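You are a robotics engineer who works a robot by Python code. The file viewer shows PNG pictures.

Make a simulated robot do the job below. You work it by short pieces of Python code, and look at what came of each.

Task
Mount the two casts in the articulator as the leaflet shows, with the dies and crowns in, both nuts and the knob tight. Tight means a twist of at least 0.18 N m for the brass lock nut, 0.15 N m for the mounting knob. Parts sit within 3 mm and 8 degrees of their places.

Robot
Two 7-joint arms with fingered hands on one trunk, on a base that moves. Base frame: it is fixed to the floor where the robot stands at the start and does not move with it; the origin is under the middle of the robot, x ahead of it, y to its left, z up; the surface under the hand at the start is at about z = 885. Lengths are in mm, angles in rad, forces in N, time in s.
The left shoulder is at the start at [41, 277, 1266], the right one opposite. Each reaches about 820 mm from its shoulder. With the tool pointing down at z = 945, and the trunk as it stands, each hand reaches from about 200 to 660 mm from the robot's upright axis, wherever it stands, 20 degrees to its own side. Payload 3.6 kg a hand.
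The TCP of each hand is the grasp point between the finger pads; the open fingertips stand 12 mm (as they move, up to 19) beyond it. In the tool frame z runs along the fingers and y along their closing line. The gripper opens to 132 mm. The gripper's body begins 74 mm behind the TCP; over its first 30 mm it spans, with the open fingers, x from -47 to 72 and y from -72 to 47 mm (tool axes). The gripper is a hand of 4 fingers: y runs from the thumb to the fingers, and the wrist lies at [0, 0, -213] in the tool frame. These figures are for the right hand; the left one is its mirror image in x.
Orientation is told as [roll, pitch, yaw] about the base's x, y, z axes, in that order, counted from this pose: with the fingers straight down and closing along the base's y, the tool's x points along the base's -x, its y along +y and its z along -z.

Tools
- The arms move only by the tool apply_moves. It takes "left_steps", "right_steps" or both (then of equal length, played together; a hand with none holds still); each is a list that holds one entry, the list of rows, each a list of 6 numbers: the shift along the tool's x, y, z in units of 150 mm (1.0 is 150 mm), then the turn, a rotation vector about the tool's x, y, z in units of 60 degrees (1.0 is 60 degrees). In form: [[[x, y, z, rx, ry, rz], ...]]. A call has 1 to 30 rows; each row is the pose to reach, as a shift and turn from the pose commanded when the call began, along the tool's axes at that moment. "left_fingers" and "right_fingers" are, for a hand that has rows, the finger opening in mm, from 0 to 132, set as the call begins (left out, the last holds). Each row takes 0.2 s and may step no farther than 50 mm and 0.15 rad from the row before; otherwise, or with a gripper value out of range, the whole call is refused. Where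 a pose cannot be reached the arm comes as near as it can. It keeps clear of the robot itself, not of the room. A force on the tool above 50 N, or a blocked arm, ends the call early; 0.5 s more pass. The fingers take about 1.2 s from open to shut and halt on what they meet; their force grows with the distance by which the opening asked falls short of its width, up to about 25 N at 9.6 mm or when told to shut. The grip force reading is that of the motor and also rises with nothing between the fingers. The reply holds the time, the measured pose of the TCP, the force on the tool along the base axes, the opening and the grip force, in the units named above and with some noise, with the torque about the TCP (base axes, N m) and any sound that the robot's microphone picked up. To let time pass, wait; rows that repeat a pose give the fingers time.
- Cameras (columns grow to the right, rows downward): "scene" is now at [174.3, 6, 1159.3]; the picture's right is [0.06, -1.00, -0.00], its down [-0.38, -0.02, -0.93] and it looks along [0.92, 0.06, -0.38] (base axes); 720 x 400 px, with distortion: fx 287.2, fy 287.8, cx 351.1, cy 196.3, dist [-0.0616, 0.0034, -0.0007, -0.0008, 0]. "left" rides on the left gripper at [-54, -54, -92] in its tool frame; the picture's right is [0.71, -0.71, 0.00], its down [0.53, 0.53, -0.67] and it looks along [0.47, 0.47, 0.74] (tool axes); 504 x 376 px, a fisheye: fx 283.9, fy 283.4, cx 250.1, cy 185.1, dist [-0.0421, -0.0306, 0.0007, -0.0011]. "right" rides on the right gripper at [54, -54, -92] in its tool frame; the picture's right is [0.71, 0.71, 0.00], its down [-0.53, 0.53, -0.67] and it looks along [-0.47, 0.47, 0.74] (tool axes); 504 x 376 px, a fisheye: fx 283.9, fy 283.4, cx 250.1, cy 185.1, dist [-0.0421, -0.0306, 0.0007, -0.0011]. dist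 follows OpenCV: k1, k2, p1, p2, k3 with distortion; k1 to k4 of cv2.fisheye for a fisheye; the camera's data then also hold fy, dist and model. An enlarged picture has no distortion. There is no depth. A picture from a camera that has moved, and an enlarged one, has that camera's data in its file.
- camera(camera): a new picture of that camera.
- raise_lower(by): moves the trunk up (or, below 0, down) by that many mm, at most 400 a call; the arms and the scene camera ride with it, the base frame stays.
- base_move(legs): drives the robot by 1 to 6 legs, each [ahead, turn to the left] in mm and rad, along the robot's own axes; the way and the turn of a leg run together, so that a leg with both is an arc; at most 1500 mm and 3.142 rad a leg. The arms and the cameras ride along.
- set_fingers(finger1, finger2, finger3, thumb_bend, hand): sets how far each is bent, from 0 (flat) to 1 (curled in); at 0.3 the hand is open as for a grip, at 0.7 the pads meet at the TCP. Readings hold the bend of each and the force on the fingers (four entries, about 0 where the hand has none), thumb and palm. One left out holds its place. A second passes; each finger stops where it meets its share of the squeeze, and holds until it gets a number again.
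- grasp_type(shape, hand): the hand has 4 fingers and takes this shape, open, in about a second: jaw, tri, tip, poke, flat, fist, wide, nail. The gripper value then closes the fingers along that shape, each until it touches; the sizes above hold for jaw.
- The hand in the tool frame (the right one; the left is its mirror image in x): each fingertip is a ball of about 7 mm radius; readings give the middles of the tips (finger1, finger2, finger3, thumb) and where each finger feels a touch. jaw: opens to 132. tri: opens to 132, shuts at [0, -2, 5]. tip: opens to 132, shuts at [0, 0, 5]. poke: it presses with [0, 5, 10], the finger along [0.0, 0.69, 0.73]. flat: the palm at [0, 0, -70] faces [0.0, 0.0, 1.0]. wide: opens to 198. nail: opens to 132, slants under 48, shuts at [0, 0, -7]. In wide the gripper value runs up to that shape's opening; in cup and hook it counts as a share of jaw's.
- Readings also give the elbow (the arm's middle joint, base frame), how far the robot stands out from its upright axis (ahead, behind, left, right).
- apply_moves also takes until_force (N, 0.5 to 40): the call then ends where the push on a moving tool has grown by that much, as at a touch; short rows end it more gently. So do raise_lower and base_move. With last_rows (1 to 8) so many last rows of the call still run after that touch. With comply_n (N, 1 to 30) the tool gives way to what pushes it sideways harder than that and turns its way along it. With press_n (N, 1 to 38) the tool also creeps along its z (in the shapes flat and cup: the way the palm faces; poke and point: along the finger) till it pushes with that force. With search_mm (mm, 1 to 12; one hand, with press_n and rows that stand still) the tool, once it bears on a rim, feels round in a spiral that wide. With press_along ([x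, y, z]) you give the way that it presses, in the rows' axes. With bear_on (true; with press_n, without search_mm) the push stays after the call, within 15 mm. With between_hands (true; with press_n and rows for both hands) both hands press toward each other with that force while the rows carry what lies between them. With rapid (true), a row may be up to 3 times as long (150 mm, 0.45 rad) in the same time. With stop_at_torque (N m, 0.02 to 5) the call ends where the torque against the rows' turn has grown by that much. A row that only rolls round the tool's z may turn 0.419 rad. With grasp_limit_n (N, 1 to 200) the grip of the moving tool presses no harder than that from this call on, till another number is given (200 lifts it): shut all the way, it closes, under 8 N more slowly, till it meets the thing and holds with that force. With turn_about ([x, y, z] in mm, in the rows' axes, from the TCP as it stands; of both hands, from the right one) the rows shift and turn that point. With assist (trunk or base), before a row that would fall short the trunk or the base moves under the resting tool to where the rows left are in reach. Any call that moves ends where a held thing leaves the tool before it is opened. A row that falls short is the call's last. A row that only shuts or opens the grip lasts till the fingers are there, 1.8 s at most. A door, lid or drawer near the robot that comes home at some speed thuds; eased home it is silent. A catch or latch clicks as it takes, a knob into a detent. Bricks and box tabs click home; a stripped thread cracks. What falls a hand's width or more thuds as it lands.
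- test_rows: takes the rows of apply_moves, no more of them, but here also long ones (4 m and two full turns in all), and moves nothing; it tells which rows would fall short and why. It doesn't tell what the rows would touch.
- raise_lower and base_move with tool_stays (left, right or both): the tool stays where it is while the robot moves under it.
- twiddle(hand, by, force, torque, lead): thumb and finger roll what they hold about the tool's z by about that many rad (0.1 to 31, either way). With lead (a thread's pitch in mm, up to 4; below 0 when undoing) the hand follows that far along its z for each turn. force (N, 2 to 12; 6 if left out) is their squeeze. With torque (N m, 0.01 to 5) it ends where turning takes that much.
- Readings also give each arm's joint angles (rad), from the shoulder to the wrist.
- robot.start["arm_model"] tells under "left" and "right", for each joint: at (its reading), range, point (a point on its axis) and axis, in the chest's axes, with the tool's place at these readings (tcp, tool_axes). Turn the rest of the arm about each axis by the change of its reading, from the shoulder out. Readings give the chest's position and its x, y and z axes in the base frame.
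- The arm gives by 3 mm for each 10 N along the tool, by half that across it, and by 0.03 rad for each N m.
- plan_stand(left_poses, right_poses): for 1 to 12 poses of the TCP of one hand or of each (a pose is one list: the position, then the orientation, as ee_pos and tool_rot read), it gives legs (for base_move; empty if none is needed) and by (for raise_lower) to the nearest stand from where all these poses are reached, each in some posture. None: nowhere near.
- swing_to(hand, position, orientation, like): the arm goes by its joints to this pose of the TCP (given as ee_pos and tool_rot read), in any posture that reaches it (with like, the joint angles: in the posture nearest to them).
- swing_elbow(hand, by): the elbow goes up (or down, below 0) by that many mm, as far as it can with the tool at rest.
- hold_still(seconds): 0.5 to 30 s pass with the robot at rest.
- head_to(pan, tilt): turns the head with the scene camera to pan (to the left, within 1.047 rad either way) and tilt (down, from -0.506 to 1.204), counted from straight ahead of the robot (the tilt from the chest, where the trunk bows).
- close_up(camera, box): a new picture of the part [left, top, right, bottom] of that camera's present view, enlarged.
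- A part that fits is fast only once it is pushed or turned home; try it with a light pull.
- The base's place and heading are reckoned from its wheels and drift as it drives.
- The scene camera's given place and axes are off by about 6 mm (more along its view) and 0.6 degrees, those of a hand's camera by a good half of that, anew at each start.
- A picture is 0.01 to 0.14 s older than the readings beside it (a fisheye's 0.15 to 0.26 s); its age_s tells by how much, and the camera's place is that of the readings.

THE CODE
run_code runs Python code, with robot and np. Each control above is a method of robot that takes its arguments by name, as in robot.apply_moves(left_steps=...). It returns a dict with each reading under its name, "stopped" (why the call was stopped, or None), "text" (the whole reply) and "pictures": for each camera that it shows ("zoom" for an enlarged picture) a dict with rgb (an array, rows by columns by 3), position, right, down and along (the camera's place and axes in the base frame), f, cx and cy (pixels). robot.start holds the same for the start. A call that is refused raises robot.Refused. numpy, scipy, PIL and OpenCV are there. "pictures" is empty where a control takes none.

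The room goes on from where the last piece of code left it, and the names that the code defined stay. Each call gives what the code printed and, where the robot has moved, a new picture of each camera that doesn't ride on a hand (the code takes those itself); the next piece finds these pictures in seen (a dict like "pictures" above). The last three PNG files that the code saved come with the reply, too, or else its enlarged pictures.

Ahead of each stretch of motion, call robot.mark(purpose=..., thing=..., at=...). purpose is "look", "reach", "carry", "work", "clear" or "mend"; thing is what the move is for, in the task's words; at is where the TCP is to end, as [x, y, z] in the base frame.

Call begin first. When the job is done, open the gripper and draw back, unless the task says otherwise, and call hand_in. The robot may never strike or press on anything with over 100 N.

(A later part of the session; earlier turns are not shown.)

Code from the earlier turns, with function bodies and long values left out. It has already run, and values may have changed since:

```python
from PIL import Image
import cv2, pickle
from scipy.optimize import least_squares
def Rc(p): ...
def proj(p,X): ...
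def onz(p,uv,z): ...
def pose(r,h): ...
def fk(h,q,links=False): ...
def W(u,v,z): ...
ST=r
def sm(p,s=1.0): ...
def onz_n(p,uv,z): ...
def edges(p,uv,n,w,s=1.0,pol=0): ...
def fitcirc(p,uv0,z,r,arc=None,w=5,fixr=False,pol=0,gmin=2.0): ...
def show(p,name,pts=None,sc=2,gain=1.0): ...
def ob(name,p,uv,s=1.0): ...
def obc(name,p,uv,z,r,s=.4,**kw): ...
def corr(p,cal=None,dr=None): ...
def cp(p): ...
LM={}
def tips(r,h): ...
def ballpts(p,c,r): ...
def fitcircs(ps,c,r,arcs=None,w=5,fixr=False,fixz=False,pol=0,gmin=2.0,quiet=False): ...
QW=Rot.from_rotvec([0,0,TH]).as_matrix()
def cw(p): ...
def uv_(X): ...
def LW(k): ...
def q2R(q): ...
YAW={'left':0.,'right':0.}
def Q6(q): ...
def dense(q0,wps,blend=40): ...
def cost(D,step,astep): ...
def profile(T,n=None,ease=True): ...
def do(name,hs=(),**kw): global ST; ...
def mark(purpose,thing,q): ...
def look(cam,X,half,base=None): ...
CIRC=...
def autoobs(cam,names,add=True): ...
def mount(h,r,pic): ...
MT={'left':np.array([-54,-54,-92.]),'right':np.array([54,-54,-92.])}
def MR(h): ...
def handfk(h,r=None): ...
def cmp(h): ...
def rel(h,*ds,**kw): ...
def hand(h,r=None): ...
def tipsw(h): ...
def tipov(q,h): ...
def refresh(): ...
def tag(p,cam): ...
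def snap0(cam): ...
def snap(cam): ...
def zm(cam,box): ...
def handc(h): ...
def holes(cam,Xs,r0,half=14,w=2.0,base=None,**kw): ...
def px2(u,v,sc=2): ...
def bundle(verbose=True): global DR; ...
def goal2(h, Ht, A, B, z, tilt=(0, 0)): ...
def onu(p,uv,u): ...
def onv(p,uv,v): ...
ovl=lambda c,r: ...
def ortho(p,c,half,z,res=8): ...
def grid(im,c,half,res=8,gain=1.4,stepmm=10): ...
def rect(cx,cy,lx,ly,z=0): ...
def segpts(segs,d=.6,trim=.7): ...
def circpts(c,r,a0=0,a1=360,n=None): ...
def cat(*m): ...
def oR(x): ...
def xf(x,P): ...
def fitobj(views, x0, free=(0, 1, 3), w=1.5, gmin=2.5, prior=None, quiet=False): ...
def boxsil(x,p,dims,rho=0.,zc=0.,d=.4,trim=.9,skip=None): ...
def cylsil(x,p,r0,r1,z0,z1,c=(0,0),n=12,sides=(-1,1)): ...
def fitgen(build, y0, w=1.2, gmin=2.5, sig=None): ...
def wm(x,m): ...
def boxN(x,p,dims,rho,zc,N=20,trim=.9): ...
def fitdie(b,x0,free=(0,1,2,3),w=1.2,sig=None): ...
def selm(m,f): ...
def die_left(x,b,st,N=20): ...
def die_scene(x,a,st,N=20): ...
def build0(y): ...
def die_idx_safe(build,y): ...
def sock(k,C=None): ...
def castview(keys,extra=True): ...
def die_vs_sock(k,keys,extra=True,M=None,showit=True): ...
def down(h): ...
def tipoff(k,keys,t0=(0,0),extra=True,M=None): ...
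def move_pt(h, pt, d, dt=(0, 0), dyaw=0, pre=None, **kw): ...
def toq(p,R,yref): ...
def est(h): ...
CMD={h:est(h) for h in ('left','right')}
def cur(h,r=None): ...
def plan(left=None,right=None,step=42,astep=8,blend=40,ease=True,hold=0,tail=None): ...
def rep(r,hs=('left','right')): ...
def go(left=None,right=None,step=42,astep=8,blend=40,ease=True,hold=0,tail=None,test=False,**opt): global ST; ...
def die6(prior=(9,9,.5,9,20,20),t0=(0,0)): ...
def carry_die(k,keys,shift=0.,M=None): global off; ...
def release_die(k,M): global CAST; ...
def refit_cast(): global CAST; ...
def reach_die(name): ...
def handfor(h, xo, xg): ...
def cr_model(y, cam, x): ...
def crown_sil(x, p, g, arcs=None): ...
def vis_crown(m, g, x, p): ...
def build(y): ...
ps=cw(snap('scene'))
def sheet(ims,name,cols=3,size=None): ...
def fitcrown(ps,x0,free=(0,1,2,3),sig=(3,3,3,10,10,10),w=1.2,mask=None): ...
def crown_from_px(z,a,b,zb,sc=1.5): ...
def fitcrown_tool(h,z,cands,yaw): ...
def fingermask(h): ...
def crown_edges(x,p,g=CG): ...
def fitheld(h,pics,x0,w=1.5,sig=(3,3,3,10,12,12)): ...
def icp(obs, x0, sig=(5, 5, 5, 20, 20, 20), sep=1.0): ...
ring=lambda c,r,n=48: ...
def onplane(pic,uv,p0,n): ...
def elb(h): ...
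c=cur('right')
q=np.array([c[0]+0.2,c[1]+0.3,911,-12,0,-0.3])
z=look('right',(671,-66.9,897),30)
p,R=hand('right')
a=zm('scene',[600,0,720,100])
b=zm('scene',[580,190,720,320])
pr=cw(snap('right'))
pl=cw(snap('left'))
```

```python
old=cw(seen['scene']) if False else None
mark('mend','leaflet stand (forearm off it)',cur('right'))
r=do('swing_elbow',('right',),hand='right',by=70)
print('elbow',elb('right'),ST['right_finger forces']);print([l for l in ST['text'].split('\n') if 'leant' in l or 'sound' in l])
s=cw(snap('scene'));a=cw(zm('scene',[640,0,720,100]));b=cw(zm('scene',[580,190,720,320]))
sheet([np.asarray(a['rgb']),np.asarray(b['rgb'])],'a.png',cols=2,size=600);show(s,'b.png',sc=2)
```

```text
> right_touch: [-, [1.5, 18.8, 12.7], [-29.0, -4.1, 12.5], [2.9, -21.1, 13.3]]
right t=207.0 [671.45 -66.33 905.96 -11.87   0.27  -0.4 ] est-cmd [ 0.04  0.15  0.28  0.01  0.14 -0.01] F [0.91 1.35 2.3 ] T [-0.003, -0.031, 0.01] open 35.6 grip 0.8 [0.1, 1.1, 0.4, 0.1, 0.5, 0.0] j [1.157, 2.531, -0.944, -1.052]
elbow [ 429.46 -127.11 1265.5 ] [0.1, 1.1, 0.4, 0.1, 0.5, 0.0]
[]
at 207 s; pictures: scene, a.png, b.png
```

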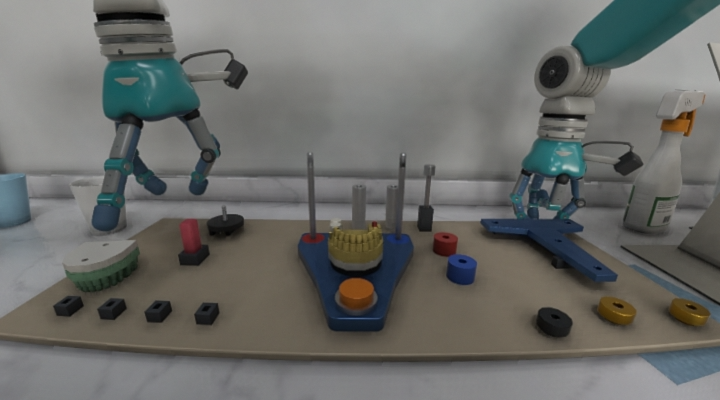

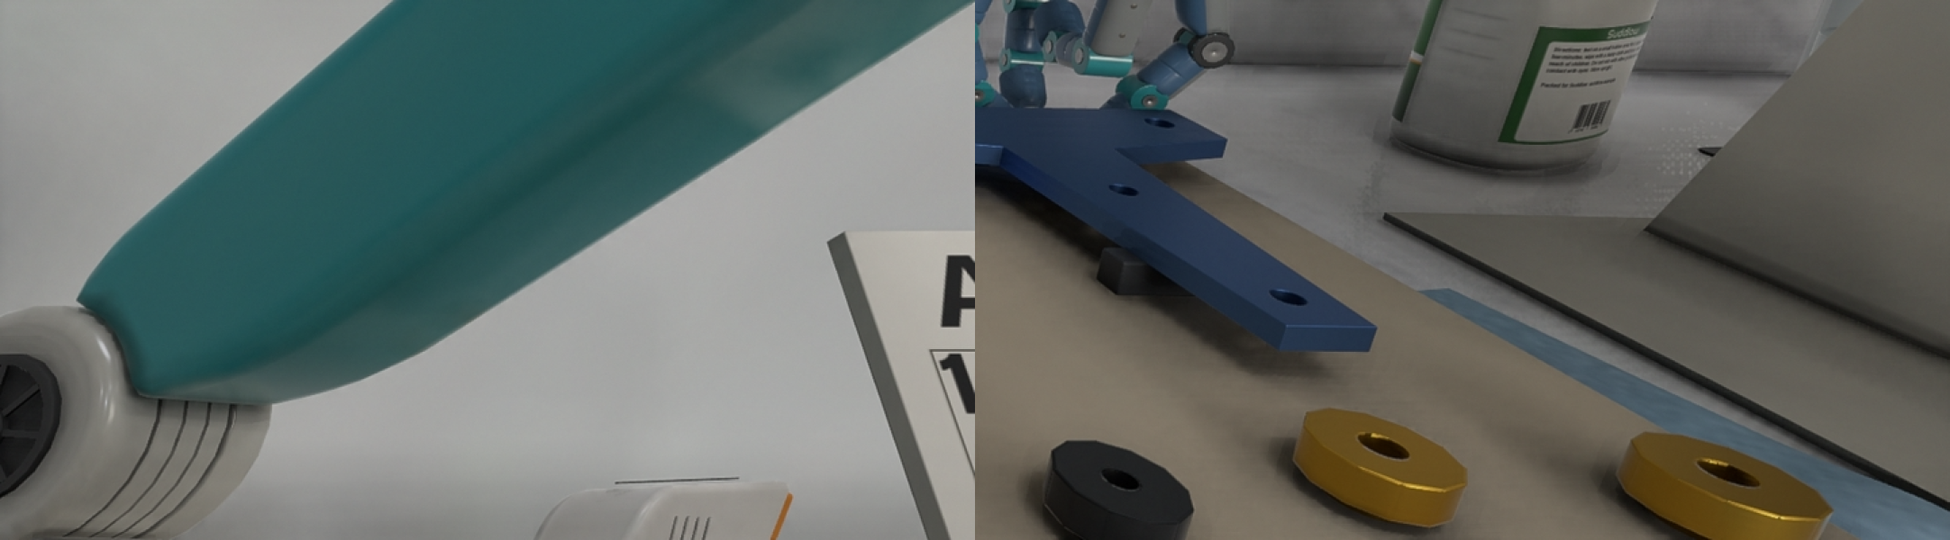

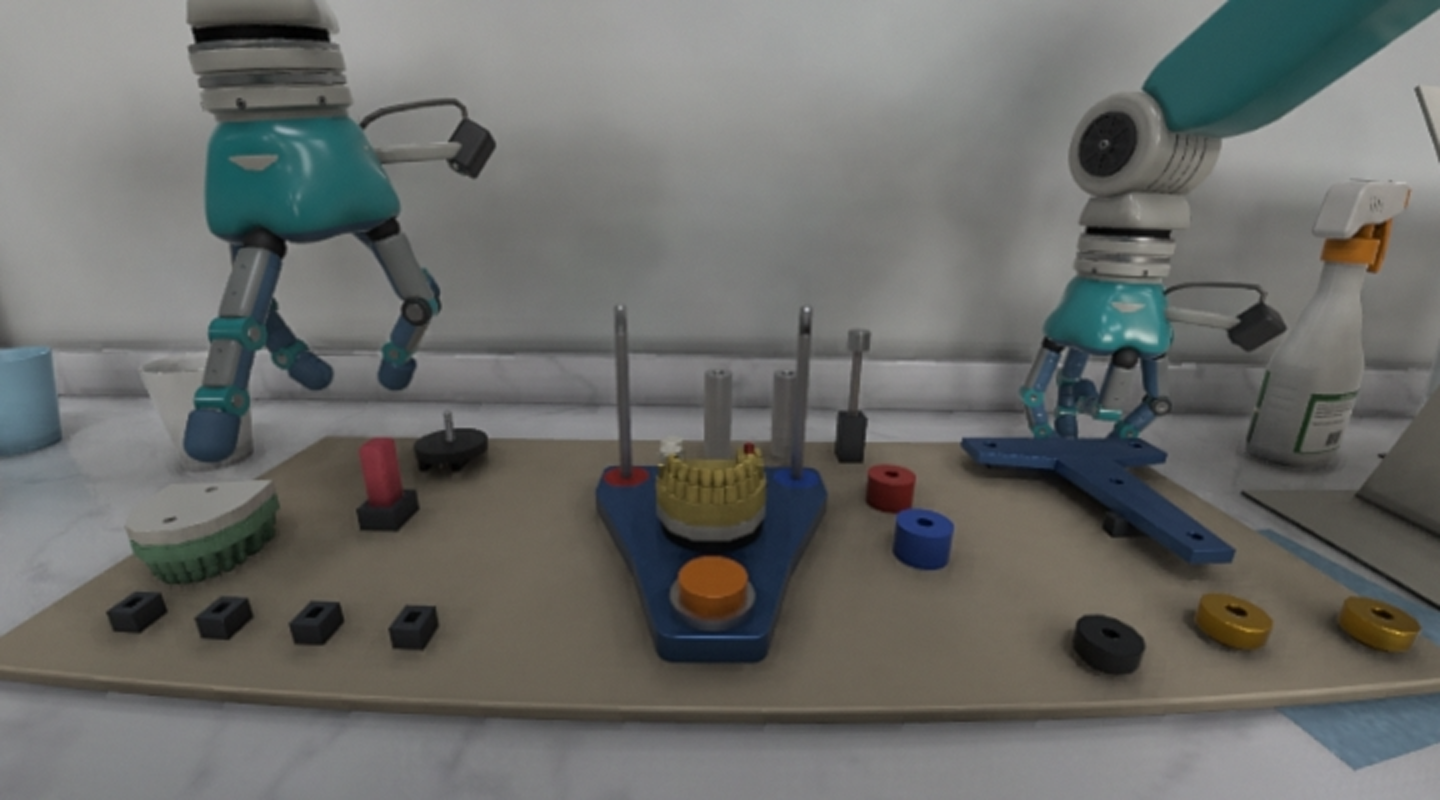

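```python
A=np.asarray(ps['rgb']).astype(float).mean(2);B=np.asarray(s['rgb']).astype(float).mean(2)
im=np.dstack([A,B,B]);im=np.clip(im*1.6,0,255).astype(np.uint8);Image.fromarray(cv2.resize(im,None,fx=2.6,fy=2.6,interpolation=cv2.INTER_CUBIC)).save('a.png')
print(ps['position'],s['position'],ps['along'],s['along'])
```

```text
[ 260.21  223.35 1070.96] [ 260.21  223.35 1070.46] [ 0.95  0.02 -0.3 ] [ 0.95  0.02 -0.3 ]
at 207 s; pictures: a.png
```

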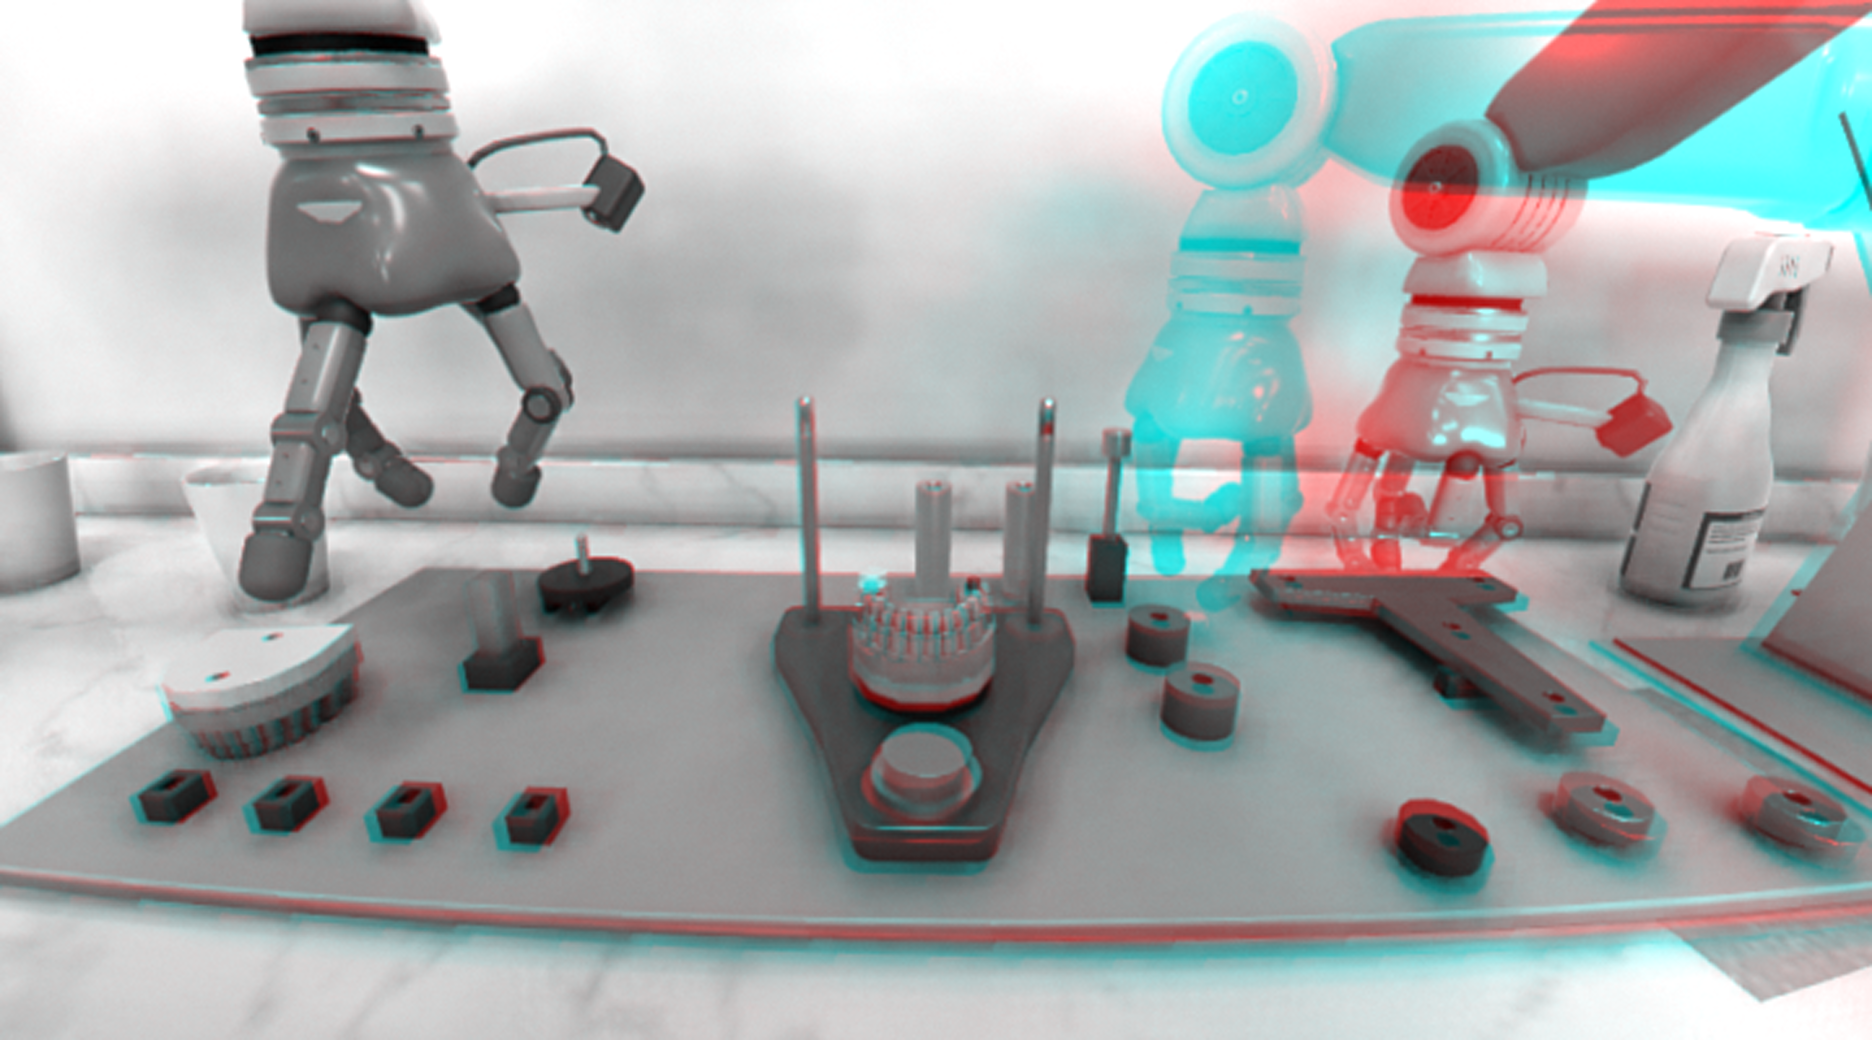

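```python
print(list(CIRC),list(LM))
A_=np.asarray(ps['rgb']).astype(np.float32).mean(2);B_=np.asarray(s['rgb']).astype(np.float32).mean(2)
Lk={'knob':(444.8,59.2,905),'n1':(456.2,-9.5,905),'n2':(448.4,-78.7,905),'blue':(526.7,110.2,908),'puck':(467.4,225.3,918),'plate':(643.2,419.5,911),'bite':(556,422,905),'uc':(492.9,496.1,926),'Tf':(509.3,-31.8,913),'pin':(657,119.5,915),'rp':(593.5,279.7,908)}
up=4;A4=cv2.resize(A_,None,fx=up,fy=up,interpolation=cv2.INTER_CUBIC);B4=cv2.resize(B_,None,fx=up,fy=up,interpolation=cv2.INTER_CUBIC);Ob=[]
for k,X in Lk.items():
    uv=proj(ps,np.array(X,float));c=np.round((uv+.5)*up-.5).astype(int).ravel();w=56;m=48
    T=A4[c[1]-w:c[1]+w,c[0]-w:c[0]+w];Sx=B4[c[1]-w-m:c[1]+w+m,c[0]-w-m:c[0]+w+m]
    Rm=cv2.matchTemplate(Sx,T,cv2.TM_CCOEFF_NORMED);j,i=np.unravel_index(Rm.argmax(),Rm.shape);d=np.array([i-m,j-m])/up
    Xn=onz(s,uv.ravel()+d,X[2]);print(k,'%.2f'%Rm.max(),Xn-np.array(X));Ob.append((np.array(X,float),Xn))
def rig(y,X):
    a=np.radians(y[2]);Rz=np.array([[np.cos(a),-np.sin(a),0],[np.sin(a),np.cos(a),0],[0,0,1]]);c=np.array([533.7,225,0]);return (np.array(X)-c)@Rz.T+c+[y[0],y[1],0]
yb=least_squares(lambda y:np.concatenate([(rig(y,a)-b)[:2] for a,b in Ob]),[0,0,0],loss='soft_l1',f_scale=.5).x;print(yb)
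for (a,b),k in zip(Ob,Lk): print(k,rig(yb,a)-b)
print('stand corner before/after',onz(ps,np.array((1225,497))/2,888),onz(s,np.array((1243,492))/2,888))
```

```text
['ring', 'red base', 'redsp', 'bluesp', 'Tl', 'Tr', 'Tm', 'Tf', 'lpB', 'lpF', 'ucB', 'ucF', 'knob', 'nut1', 'nut2', 'sl1', 'sl2', 'blue base', 'hB1', 'hF1'] ['Tf', 'Tl', 'Tm', 'Tr', 'blue top', 'bluesp', 'die1', 'die2', 'die3', 'die4', 'knob', 'lpB', 'lpF', 'nut1', 'nut2', 'red base', 'red top', 'redsp', 'ring', 'sl1', 'sl2', 'sockBL', 'sockBR', 'sockFL', 'sockFR', 'ucB', 'ucF', 'pinB', 'pinF', 'blue base', 'hB1', 'hF1']
knob 0.99 [ 6.21 -2.61  0.  ]
n1 0.98 [ 8.18 -2.61  0.  ]
n2 0.69 [ 9.76 -3.55  0.  ]
blue 0.99 [ 6.82 -2.28  0.  ]
puck 0.97 [ 4.65 -2.54  0.  ]
plate 1.00 [ 1.68 -0.46  0.  ]
bite 0.99 [ 2.26 -1.65  0.  ]
uc 0.99 [ 0.8  -2.55  0.  ]
Tf 0.99 [ 9.08 -1.86  0.  ]
pin 0.97 [4.84 0.44 0.  ]
rp 0.99 [ 4.15 -1.03  0.  ]
[ 4.81 -1.78  0.85]
knob [ 1.07 -0.48  0.  ]
n1 [ 0.12 -0.3   0.  ]
n2 [-0.43  0.53  0.  ]
blue [-0.3   0.41  0.  ]
puck [ 0.16 -0.23  0.  ]
plate [0.23 0.28 0.  ]
bite [-0.39  0.18  0.  ]
uc [-0.02  0.13  0.  ]
Tf [-0.45 -0.26  0.  ]
pin [ 1.52 -0.38  0.  ]
rp [-0.16  0.13  0.  ]
stand corner before/after [ 611.69 -141.17  888.  ] [ 618.26 -161.22  888.  ]
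at 207 s; pictures: none, as the robot has not moved
```

```python
QW0=QW.copy();T0=np.zeros(3)
def LW(k): return QW0.T@LM[k]
def b2w(x): return QW.T@(np.array(x,float)-T0)
def cw(p):
    o,R=corr(p);o=b2w(o);R=QW.T@R
    q={k:v for k,v in p.items() if k!='_ov'};q.update(position=o,right=R[:,0],down=R[:,1],along=R[:,2],raw=p);return q
def handc(h):
    pic=snap0(h);R=Rc(pic)@MR(h).T
    return b2w(pic['position']-R@MT[h]),QW.T@R
def handfk(h,r=None):
    r=ST if r is None else r;p,R=fk(h,r[h+'_joint angles']);C=np.array(r['chest axes']).T
    return b2w(C@p+r['chest position']),QW.T@C@R
def hand_ee(h,r=None):
    p,R=pose(ST if r is None else r,h);return b2w(p),QW.T@R
def mark(purpose,thing,q): robot.mark(purpose=purpose,thing=thing,at=[float(x) for x in QW@np.array(q[:3],float)+T0])
def elb(h): return b2w(ST[h+'_elbow'])
def retie(y):
    global QW,T0
    a=np.radians(y[2]);Rz=np.array([[np.cos(a),-np.sin(a),0],[np.sin(a),np.cos(a),0],[0,0,1]]);t=rig(y,np.zeros(3))
    T0=T0+QW@t;QW=QW@Rz
    for h in CMD:
        q=CMD[h];q[:3]=Rz.T@(q[:3]-t);q[3]-=y[2];q[4:6]=(Rz.T@np.r_[q[4:6],0])[:2];YAW[h]-=y[2]
    refresh()
retie(yb);print(cur('right'),est('right'),cur('left'),est('left'))
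ims=autoobs('scene',['ring','redsp','bluesp','Tf','Tm','knob','nut1','nut2','ucB','ucF','red base','blue base'],add=False)
z=look('right',hand('right')[0]+[3,0,-9],30);p,R=hand('right')
show(z,'b.png',sc=1.5,gain=1.2);print(p)
```

```text
[662.28 -66.63 905.68 -12.73   0.12  -0.39] [662.32 -66.49 905.96 -12.72   0.26  -0.4 ] [553.15 423.52 990.    -0.85  -0.15 -10.3 ] [552.83 422.9  989.89  -0.92   0.03 -10.04]
scene ring d [ 0.26 -0.11  0.  ] r 18.54 med 0.09 n 44 REJECT
scene redsp d [ 0.46 -0.43  0.  ] r 4.42 med 0.03 n 120 
scene bluesp d [ 0.39 -0.38  0.  ] r 4.46 med 0.03 n 120 
scene Tf d [-0.57  0.83  0.  ] r 3.90 med 0.11 n 120 
scene Tm d [-0.7   0.82  0.  ] r 4.03 med 0.14 n 120 
scene knob d [-0.4   0.17  0.  ] r 3.26 med 0.14 n 120 
scene nut1 d [-0.43  0.32  0.  ] r 4.17 med 0.18 n 120 
scene nut2 d [ 0.28 -0.94  0.  ] r 4.16 med 0.14 n 120 
scene ucB d [0.18 0.05 0.  ] r 2.96 med 0.06 n 120 
scene ucF d [0.15 0.07 0.  ] r 2.97 med 0.06 n 120 
scene red base d [ 0.36 -0.11  0.  ] r 14.44 med 0.07 n 111 
scene blue base d [ 0.4  -0.36  0.  ] r 14.52 med 0.07 n 115 
[662.32 -66.49 905.96]
at 207 s; pictures: b.png
```

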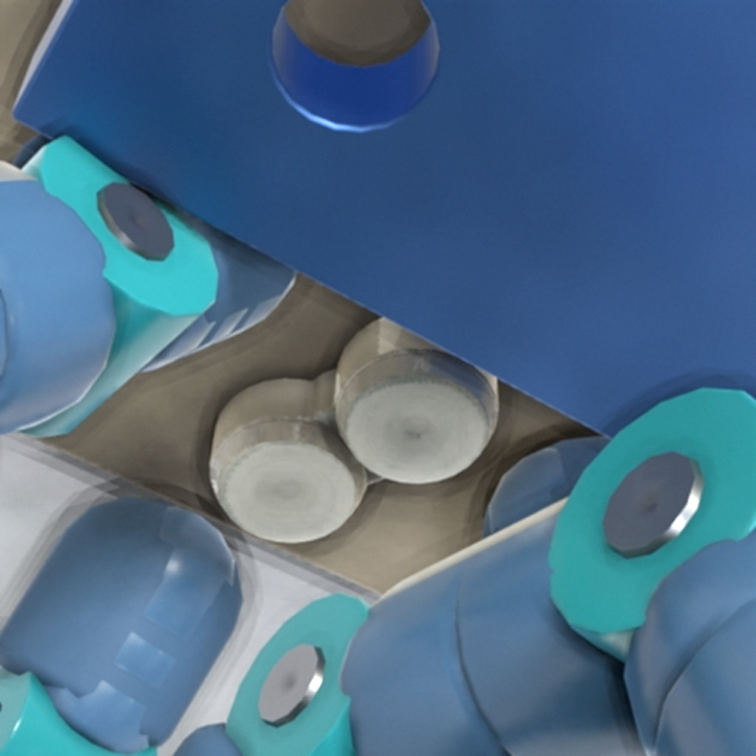

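```python
x0=crown_from_px(z,(414,431),(288,491),892.0)
x=fitcrown([z],x0,w=1.0,free=(0,1,3));print('in tool',R.T@(x[:3]-p))
print('T edge',[onz(z,np.array(u)/1.5,913.1) for u in ((15,118),(300,274),(600,435))])
print('board edge',[onz(z,np.array(u)/1.5,892.6) for u in ((20,440),(370,595))]);print(tipsw('right'))
# the stand's top corner
cs=onz(s,np.array((1418,90))/2,1146);s=cw(s['raw']);o=s['position'];d=onz(s,np.array((1418,90))/2,1146)-o
for zz in (1135,1140,1146,1150): print(o+d*(zz-o[2])/d[2])
print(elb('right'))
```

```text
fit [671.72 -65.5  892.   -24.76   0.     0.  ] med 0.052 mm n 58
in tool [-8.87  2.94 14.03]
T edge [array([ 648.95, -102.29,  913.1 ]), array([649.4 , -82.31, 913.1 ]), array([649.72, -57.69, 913.1 ])]
board edge [array([690.75, -88.23, 892.6 ]), array([690.67, -51.99, 892.6 ])]
[[678.91 -70.56 943.56]
 [666.97 -46.49 901.09]
 [692.27 -72.49 900.35]
 [657.55 -86.39 900.84]]
[ 514.03  -93.41 1135.  ]
[ 534.06 -118.41 1140.  ]
[ 558.1  -148.41 1146.  ]
[ 574.13 -168.4  1150.  ]
[ 419.46 -123.67 1265.5 ]
at 207 s; pictures: none, as the robot has not moved
```

```python
mark('reach','crown pair',(671,-66,907))
r=go(right=[(662.8,-66.5,907.2,-13,0,-0.3),(671,-66.2,907.0,-15,0,-0.3)],step=4,blend=1)
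r=do('set_fingers',('right',),hand='right',finger2=0.655,thumb_bend=0.655)
print(ST['right_fingertips'],ST['right_bend'],ST['right_finger forces'],ST.get('right_touch'))
z=look('right',(671,-66,897),30);p,R=hand('right')
x=fitcrown_tool('right',z,[tuple(R.T@(np.array([671.5+a,-65.5+b,892.0])-p)) for a in (-2,0,2) for b in (-2,0,2)],-24)
show(z,'b.png',sc=1.5,gain=1.2)
```

```text
STOPPED: stopped in row 3 (right hand): the held thing left the tool; the commanded pose is now the measured one
right t=208.3 [663.62 -67.4  905.76 -13.26  -0.38   0.24] est-cmd [-7.38 -1.2  -1.24  1.74 -0.38  0.54] F [-0.29 -0.06  0.2 ] T [-0.005, -0.022, 0.01] open 35.7 grip 0.0 [0.0, 0.0, 0.0, 0.0, 0.0, 0.0] j [1.131, 2.531, -0.97, -1.047]
  > right_mean force: [0.17, 0.46, 0.61]
  > right_touch: [-, [-1.2, 12.7, 12.8], -, -]
right t=210.5 [663.71 -67.32 905.75 -13.23  -0.37   0.18] est-cmd [ 0.09  0.08 -0.01  0.03  0.01 -0.06] F [-0.53  0.09  0.9 ] T [0.008, 0.012, -0.01] open 34.2 grip 0.4 [0.1, 0.5, 0.2, 0.0, 0.1, 0.0] j [1.131, 2.529, -0.969, -1.047]
[[-17.3, -0.1, -37.5], [-0.7, 15.1, 4.6], [-30.4, 0.2, 4.9], [0.1, -15.3, 5.2]] [1.0, 0.65, 0.56, 0.65] [0.1, 0.5, 0.2, 0.0, 0.1, 0.0] [None, [-1.2, 12.7, 12.8], None, None]
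  fit [674.57 -66.05 889.91 -24.42   0.     0.  ] med 0.047 mm n 61
in tool [-10.31   3.84  15.8 ]
at 210 s; pictures: scene, b.png
```

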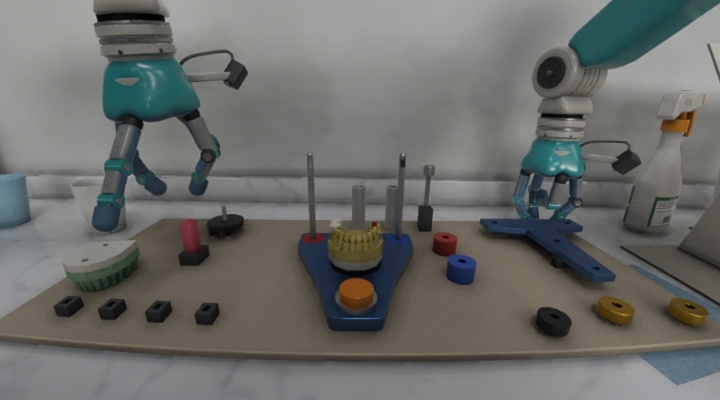

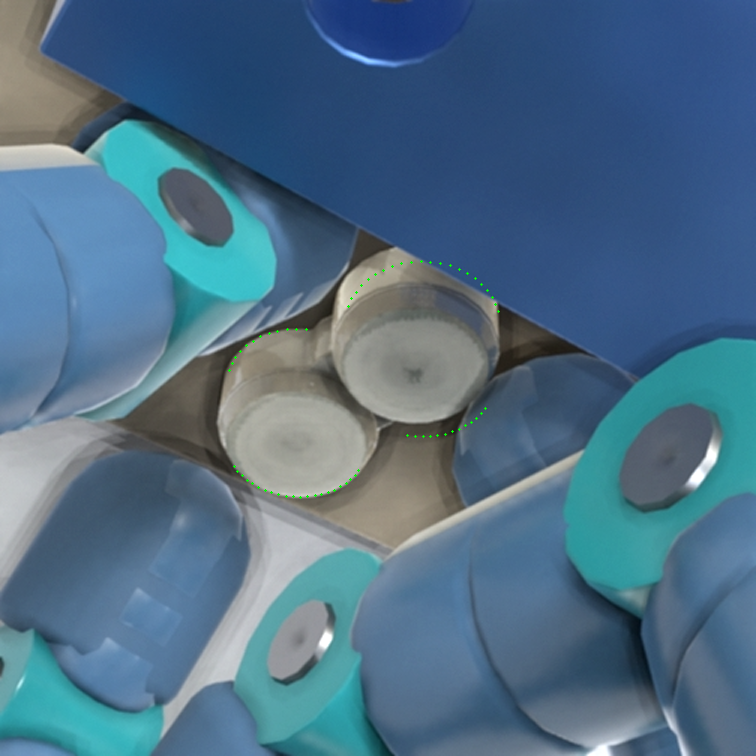

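```python
r=go(right=[(664.5,-66.8,907.2,-13.5,0,-0.1),(671.3,-66.0,907.2,-16,0,-0.3)],step=4,blend=1,hold=2)
print(ST['right_fingertips'],ST['right_bend'],ST['right_finger forces'],ST.get('right_touch'))
z=look('right',(671,-66,897),30);p,R=hand('right')
x=fitcrown_tool('right',z,[tuple(R.T@(np.array([671.5+a,-65.5+b,892.0])-p)) for a in (-2,0,2) for b in (-2,0,2)],-24)
show(z,'b.png',sc=1.5,gain=1.2)
```

```text
> right_mean force: [0.47, -0.16, 0.27]
right t=211.8 [672.89 -65.07 907.11 -15.91   0.03  -0.57] est-cmd [ 1.59  0.93 -0.09  0.09  0.03 -0.27] F [ 0.79 -0.34 -0.7 ] T [-0.014, 0.017, 0.0] open 34.2 grip 0.0 [0.1, 0.0, 0.0, 0.0, 0.0, 0.0] j [1.089, 2.426, -1.012, -0.963]
[[-17.3, -0.1, -37.5], [-0.7, 15.1, 4.6], [-30.4, 0.2, 4.9], [0.1, -15.3, 5.2]] [1.0, 0.65, 0.56, 0.65] [0.1, 0.0, 0.0, 0.0, 0.0, 0.0] None
  fit [673.94 -66.66 891.72 -15.91   0.     0.  ] med 0.042 mm n 56
in tool [-1.3  -1.29 15.4 ]
at 212 s; pictures: scene, b.png
```

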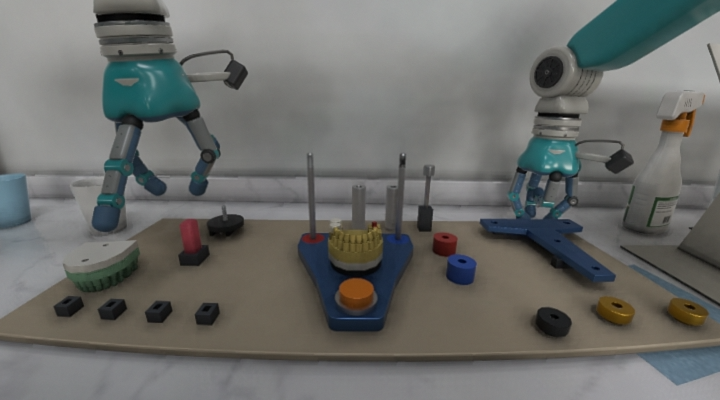

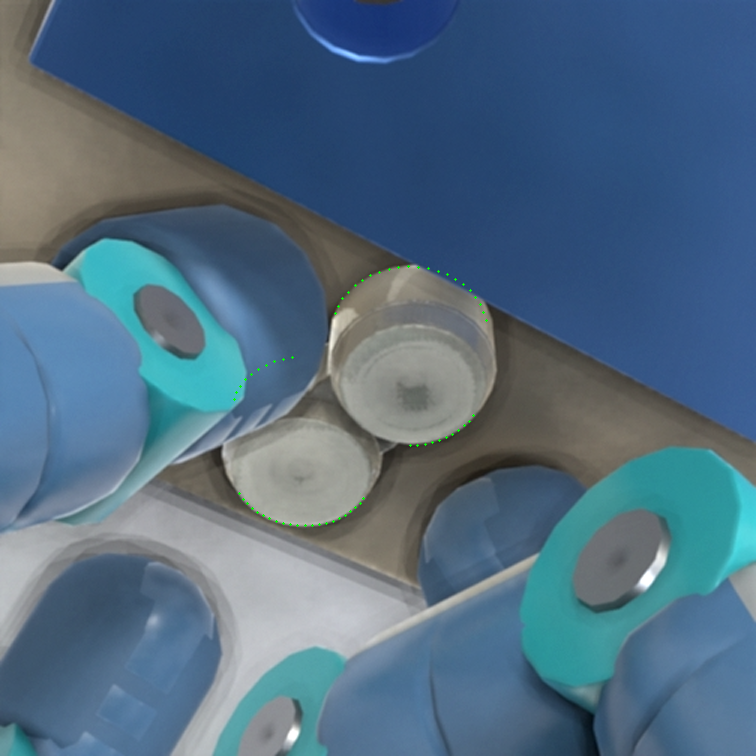

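```python
r=do('set_fingers',('right',),hand='right',finger2=0.668,thumb_bend=0.668)
print(ST['right_fingertips'],ST['right_bend'],ST['right_finger forces'],ST.get('right_touch'))
mark('carry','crown pair',(662,62,907))
r=go(right=[(670.5,-50,906.8,-3,0,-0.1),(670,0,906.8,0,0,0)],step=8,astep=4,blend=15,hold=2)
print(ST['right_fingertips'],ST['right_bend'],ST['right_finger forces'],ST.get('right_touch'),elb('right'))
p,R=hand('right');z=look('right',p-[0,0,10],30)
x=fitcrown_tool('right',z,[(a,b,15) for a in (-2,0,2) for b in (-2,0,2)],cur('right')[3])
show(z,'b.png',sc=1.5,gain=1.2)
```

```text
> right_mean force: [0.13, -0.11, 0.02]
right t=212.7 [673.02 -65.05 907.06 -15.93   0.06  -0.58] est-cmd [ 1.72  0.95 -0.14  0.07  0.06 -0.28] F [ 0.5 -0.4 -0.7] T [0.012, -0.008, -0.02] open 33.6 grip 0.1 [0.0, 0.0, 0.0, 0.0, 0.0, 0.0] j [1.089, 2.428, -1.011, -0.963]
[[-17.3, -0.1, -37.5], [-0.1, 13.0, 5.3], [-30.4, 0.2, 4.9], [0.0, -12.9, 5.3]] [1.0, 0.66, 0.56, 0.66] [0.0, 0.0, 0.0, 0.0, 0.0, 0.0] None
  > right_mean force: [-0.34, 0.07, 0.0]
right t=215.4 [670.89  -1.22 908.08   0.15  -0.03   0.04] est-cmd [ 0.89 -1.22  1.28  0.15 -0.03  0.04] F [0.02 0.82 0.5 ] T [-0.02, -0.004, 0.01] open 33.6 grip 0.2 [0.1, 0.1, 0.0, 0.0, 0.0, 0.0] j [1.08, 2.246, -1.098, -1.056]
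[[-17.3, -0.1, -37.5], [-0.1, 13.0, 5.3], [-30.4, 0.2, 4.9], [0.0, -12.9, 5.3]] [1.0, 0.66, 0.56, 0.66] [0.1, 0.1, 0.0, 0.0, 0.0, 0.0] None [ 428.71 -110.36 1235.9 ]
  fit [670.7   -1.76 897.67   3.89   0.     0.  ] med 0.114 mm n 41
in tool [ 0.19 -0.53 10.41]
at 215 s; pictures: scene, b.png
```

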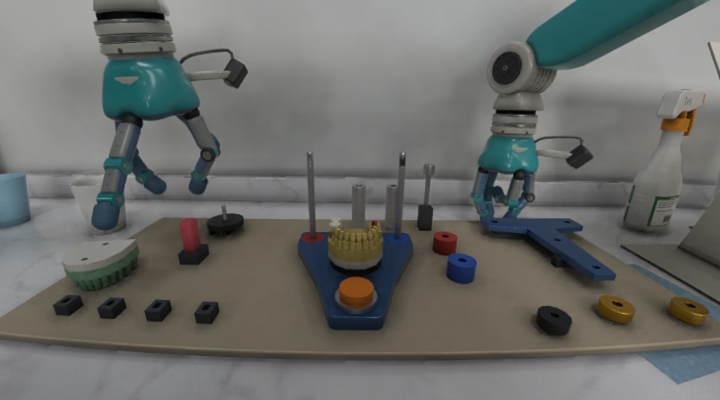

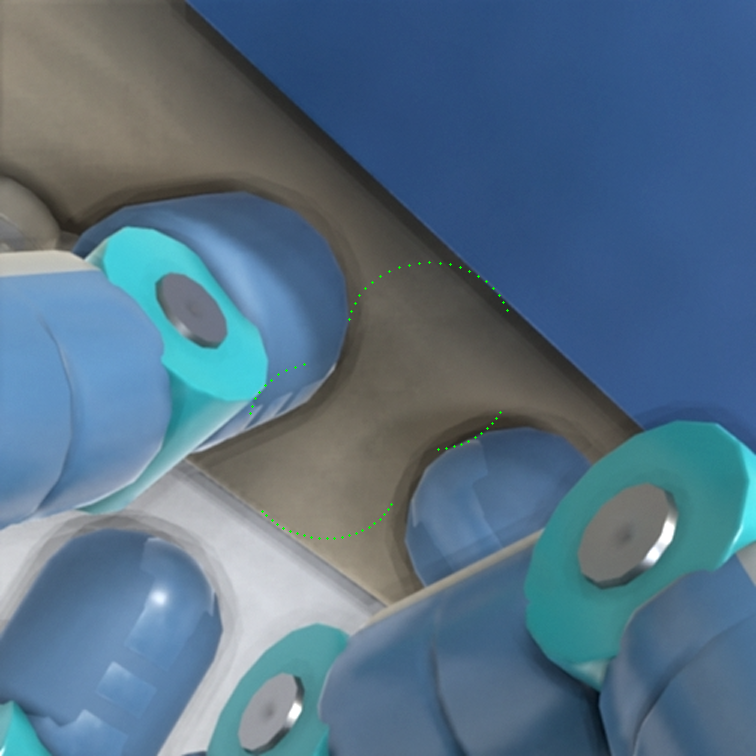

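```python
pr=cw(snap('right'));show(pr,'a.png',sc=2.5,gain=1.3)
z=look('right',(680,-30,897),35);show(z,'b.png',sc=1.5,gain=1.3)
```

```text
at 215 s; pictures: a.png, b.png
```

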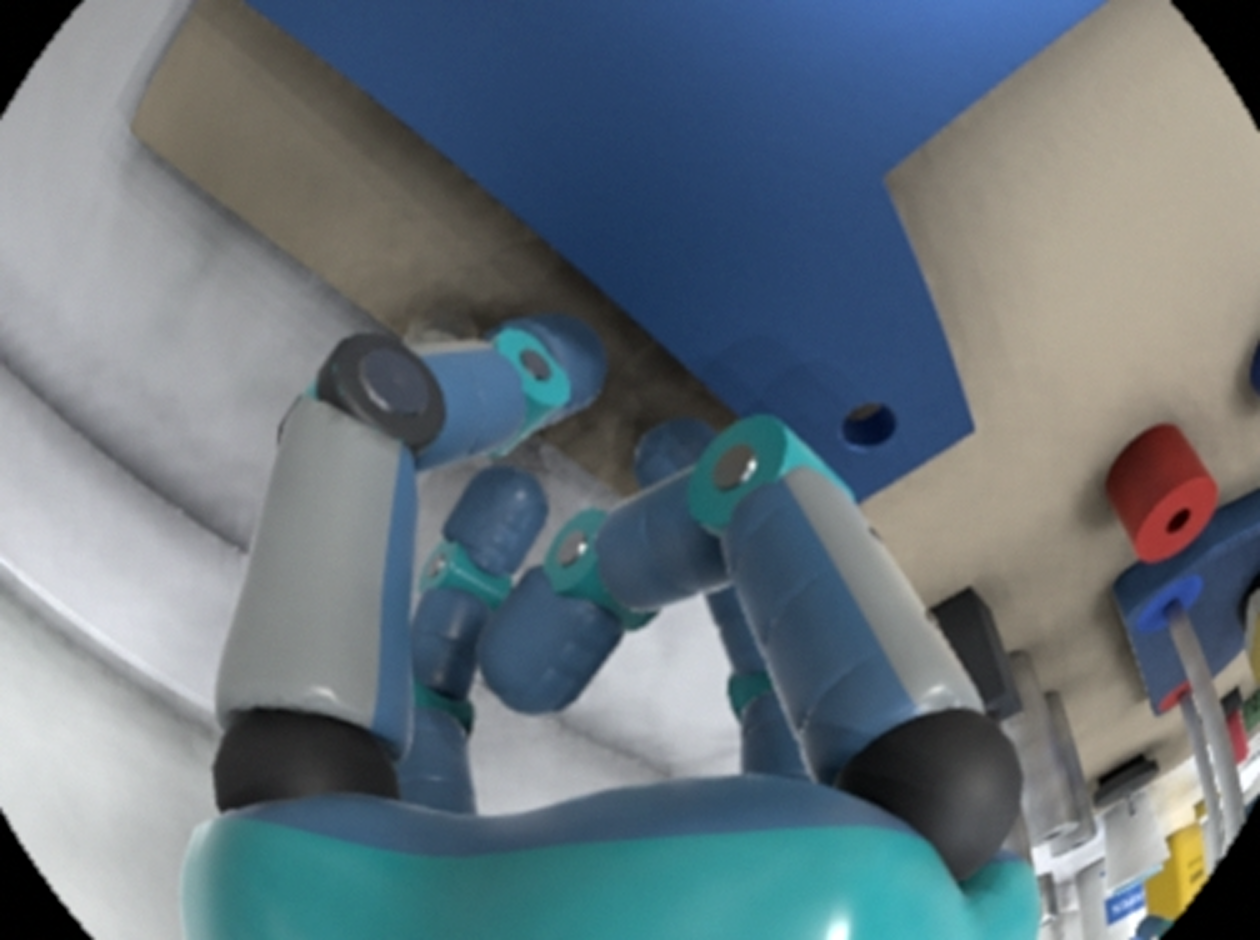

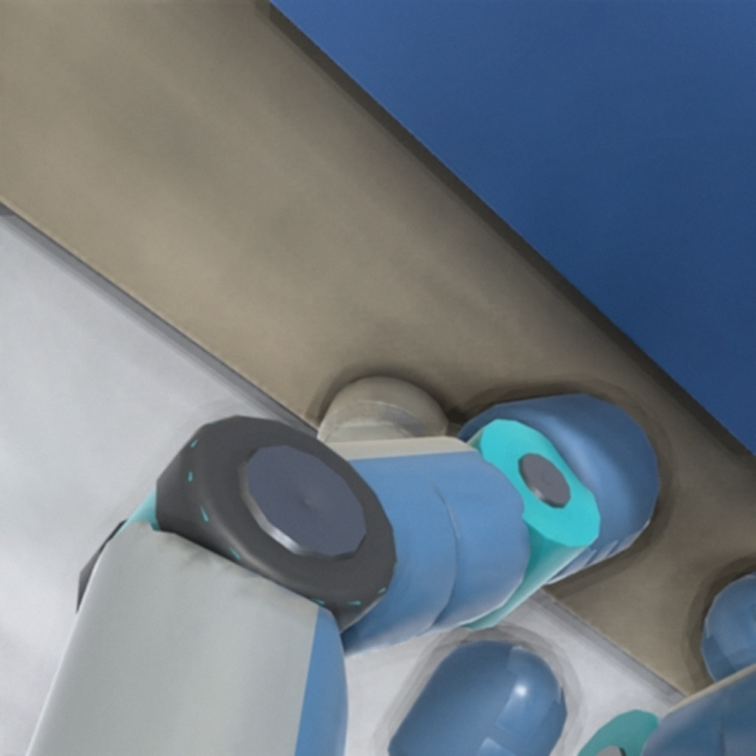

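```python
print(onz(z,np.array((383,377))/1.5,892.6))
mark('mend','crown pair',(684,-24,907))
r=go(right=[(670.5,0,928,0,0,0),(682,-22,932,0,0,0)],step=10,blend=8,hold=2)
p,R=hand('right');z=look('right',(684,-24,897),30);show(z,'b.png',sc=1.5,gain=1.3);print(elb('right'))
```

```text
[681.56 -35.56 892.6 ]
  > right_mean force: [-0.39, 0.23, -0.4]
right t=217.1 [681.48 -22.95 932.19   0.14   0.06   0.12] est-cmd [-0.52 -0.95  0.19  0.14  0.06  0.12] F [-0.06  0.29  0.1 ] T [0.005, 0.022, 0.0] open 33.6 grip 0.0 [0.0, 0.1, 0.0, 0.0, 0.0, 0.1] j [1.009, 2.264, -1.164, -1.133]
[ 423.25 -120.89 1245.7 ]
at 217 s; pictures: scene, b.png
```

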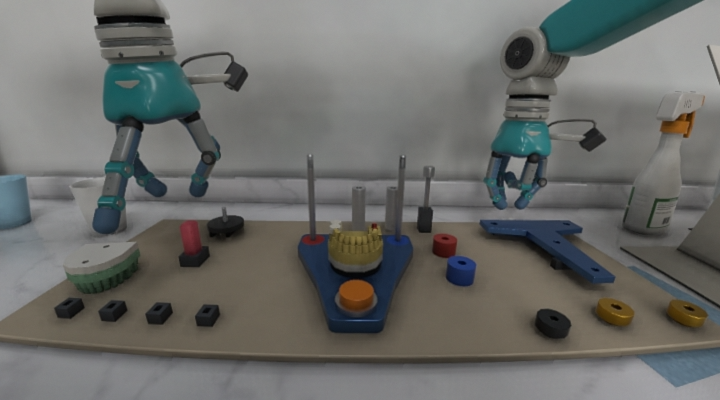

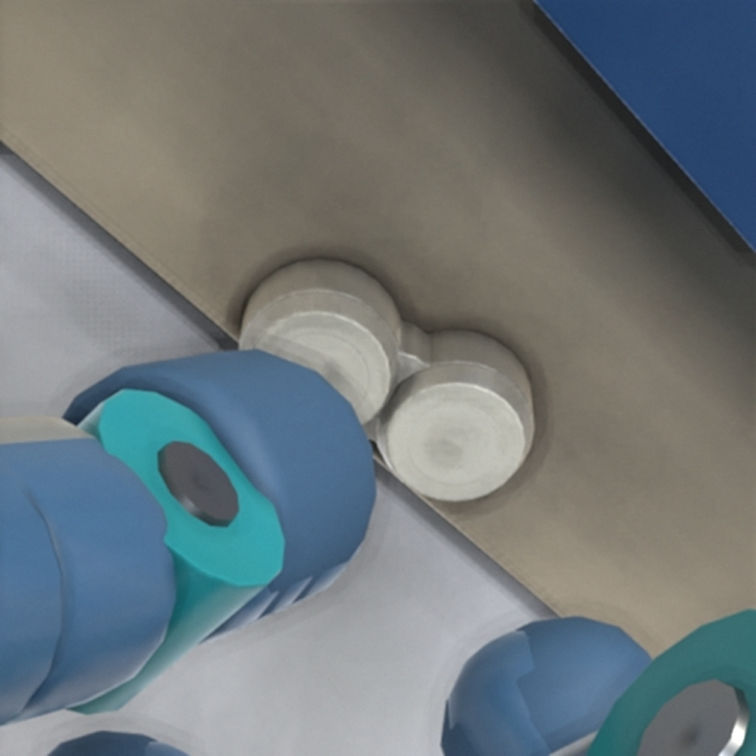

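```python
x0=crown_from_px(z,(318,370),(453,434),892.4)
x=fitcrown([z],x0,w=1.0,free=(0,1,3),mask=lambda pic,P:proj(pic,P)[:,1]*1.5<345+np.clip((proj(pic,P)[:,0]*1.5-330)*4,0,300));print('rel',x[:3]-p)
print('T edge',[onz(z,np.array(u)/1.5,913.1) for u in ((535,3),(750,248))],'board edge',[onz(z,np.array(u)/1.5,892.6) for u in ((5,148),(555,615))])
r=do('set_fingers',('right',),hand='right',finger1=0.655,finger2=0.598,thumb_bend=0.598,finger3=0.65)
c=cur('right');q=np.array([c[0]+x[0]-p[0],c[1]+x[1]-p[1],920,x[3]-90,0,0]);print(q)
r=go(right=[q],step=3,hold=2)
print(ST['right_fingertips'],ST['right_bend'],ST['right_finger forces'],elb('right'))
p,R=hand('right');z=look('right',x[:3]+[0,0,4],30)
x=fitcrown([z],x,w=2.0,free=(0,1,3));print('in tool',R.T@(x[:3]-p));show(z,'b.png',sc=1.5,gain=1.3)
```

```text
fit [683.11 -24.23 892.4  106.84   0.     0.  ] med 0.056 mm n 55
rel [  1.63  -1.29 -39.79]
T edge [array([649.74, -43.95, 913.1 ]), array([650.27, -21.35, 913.1 ])] board edge [array([690.78, -58.66, 892.6 ]), array([691.04,   6.21, 892.6 ])]
  > right_mean force: [-0.04, 0.2, -0.06]
right t=218.4 [681.36 -22.5  932.02   0.18   0.05   0.12] est-cmd [-0.64 -0.5   0.02  0.18  0.05  0.12] F [-0.08 -0.12 -0.2 ] T [-0.005, -0.022, -0.02] open 29.3 grip 0.1 [0.1, 0.0, 0.0, 0.0, 0.0, 0.0] j [1.009, 2.264, -1.164, -1.133]
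[683.63 -23.29 920.    16.84   0.     0.  ]
  > right_mean force: [0.18, -0.29, -0.17]
right t=220.5 [682.71 -23.76 919.94  16.75   0.1    0.01] est-cmd [-0.92 -0.48 -0.06 -0.09  0.1   0.01] F [-0.23 -0.36  0.3 ] T [0.02, 0.004, 0.01] open 17.0 grip 0.1 [0.0, 0.0, 0.0, 0.0, 0.1, 0.0] j [0.993, 2.201, -1.173, -1.407]
[[-3.6, 0.4, -14.2], [-0.4, 25.5, 4.8], [-15.9, -0.9, 5.1], [0.8, -25.0, 5.8]] [0.81, 0.59, 0.64, 0.59] [0.0, 0.0, 0.0, 0.0, 0.1, 0.0] [ 427.97 -126.5  1229.2 ]
  fit [683.17 -24.89 892.4  106.34   0.     0.  ] med 0.065 mm n 59
in tool [-0.11 -1.26 27.54]
at 220 s; pictures: scene, b.png
```

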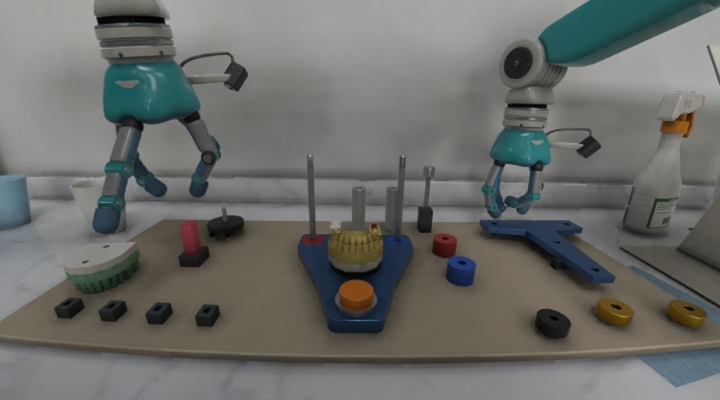

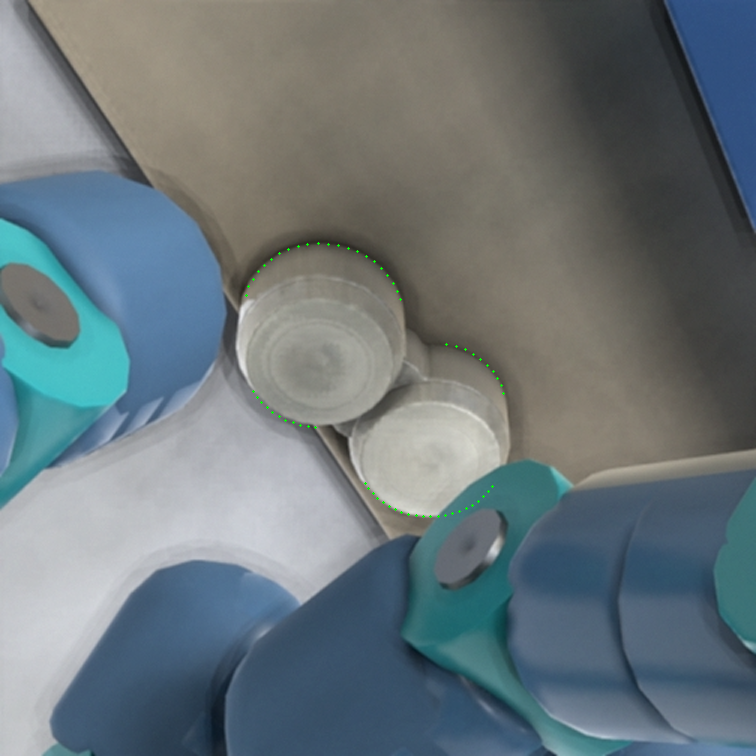

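```python
r=do('hold_still',('right',),seconds=1.3)
print(ST['right_fingertips'],ST['right_bend'])
if ST['right_fingertips'][0][0]>13:
    r=go(right=[(684.4,-24.2,910,14,0,0)],step=5,tail=[1.5,1.5,1.5,1.5],until_force=1.5)
    print(ST['right_fingertips'],ST['right_bend'],ST['right_finger forces'],elb('right'))
p,R=hand('right');z=look('right',x[:3]+[0,0,4],30)
x=fitcrown([z],x,w=2.0,free=(0,1,3),mask=fingermask('right'));print('in tool',R.T@(x[:3]-p));show(z,'b.png',sc=1.5,gain=1.3)
```

```text
> right_mean force: [0.13, 0.08, 0.18]
right t=221.8 [682.75 -23.76 920.01  16.75   0.1    0.01] est-cmd [-0.89 -0.48  0.01 -0.09  0.1   0.01] F [ 0.06 -0.29 -0.4 ] T [-0.022, 0.005, -0.02] open 13.5 grip 0.1 [0.0, 0.0, 0.0, 0.0, 0.1, 0.0] j [0.993, 2.201, -1.173, -1.407]
[[5.3, 0.2, -8.0], [-0.4, 25.5, 4.8], [-15.9, -0.9, 5.1], [0.8, -25.0, 5.8]] [0.76, 0.59, 0.65, 0.59]
  fit [683.11 -24.73 892.4  105.14   0.     0.  ] med 0.074 mm n 46
in tool [-0.06 -1.08 27.6 ]
at 222 s; pictures: scene, b.png
```

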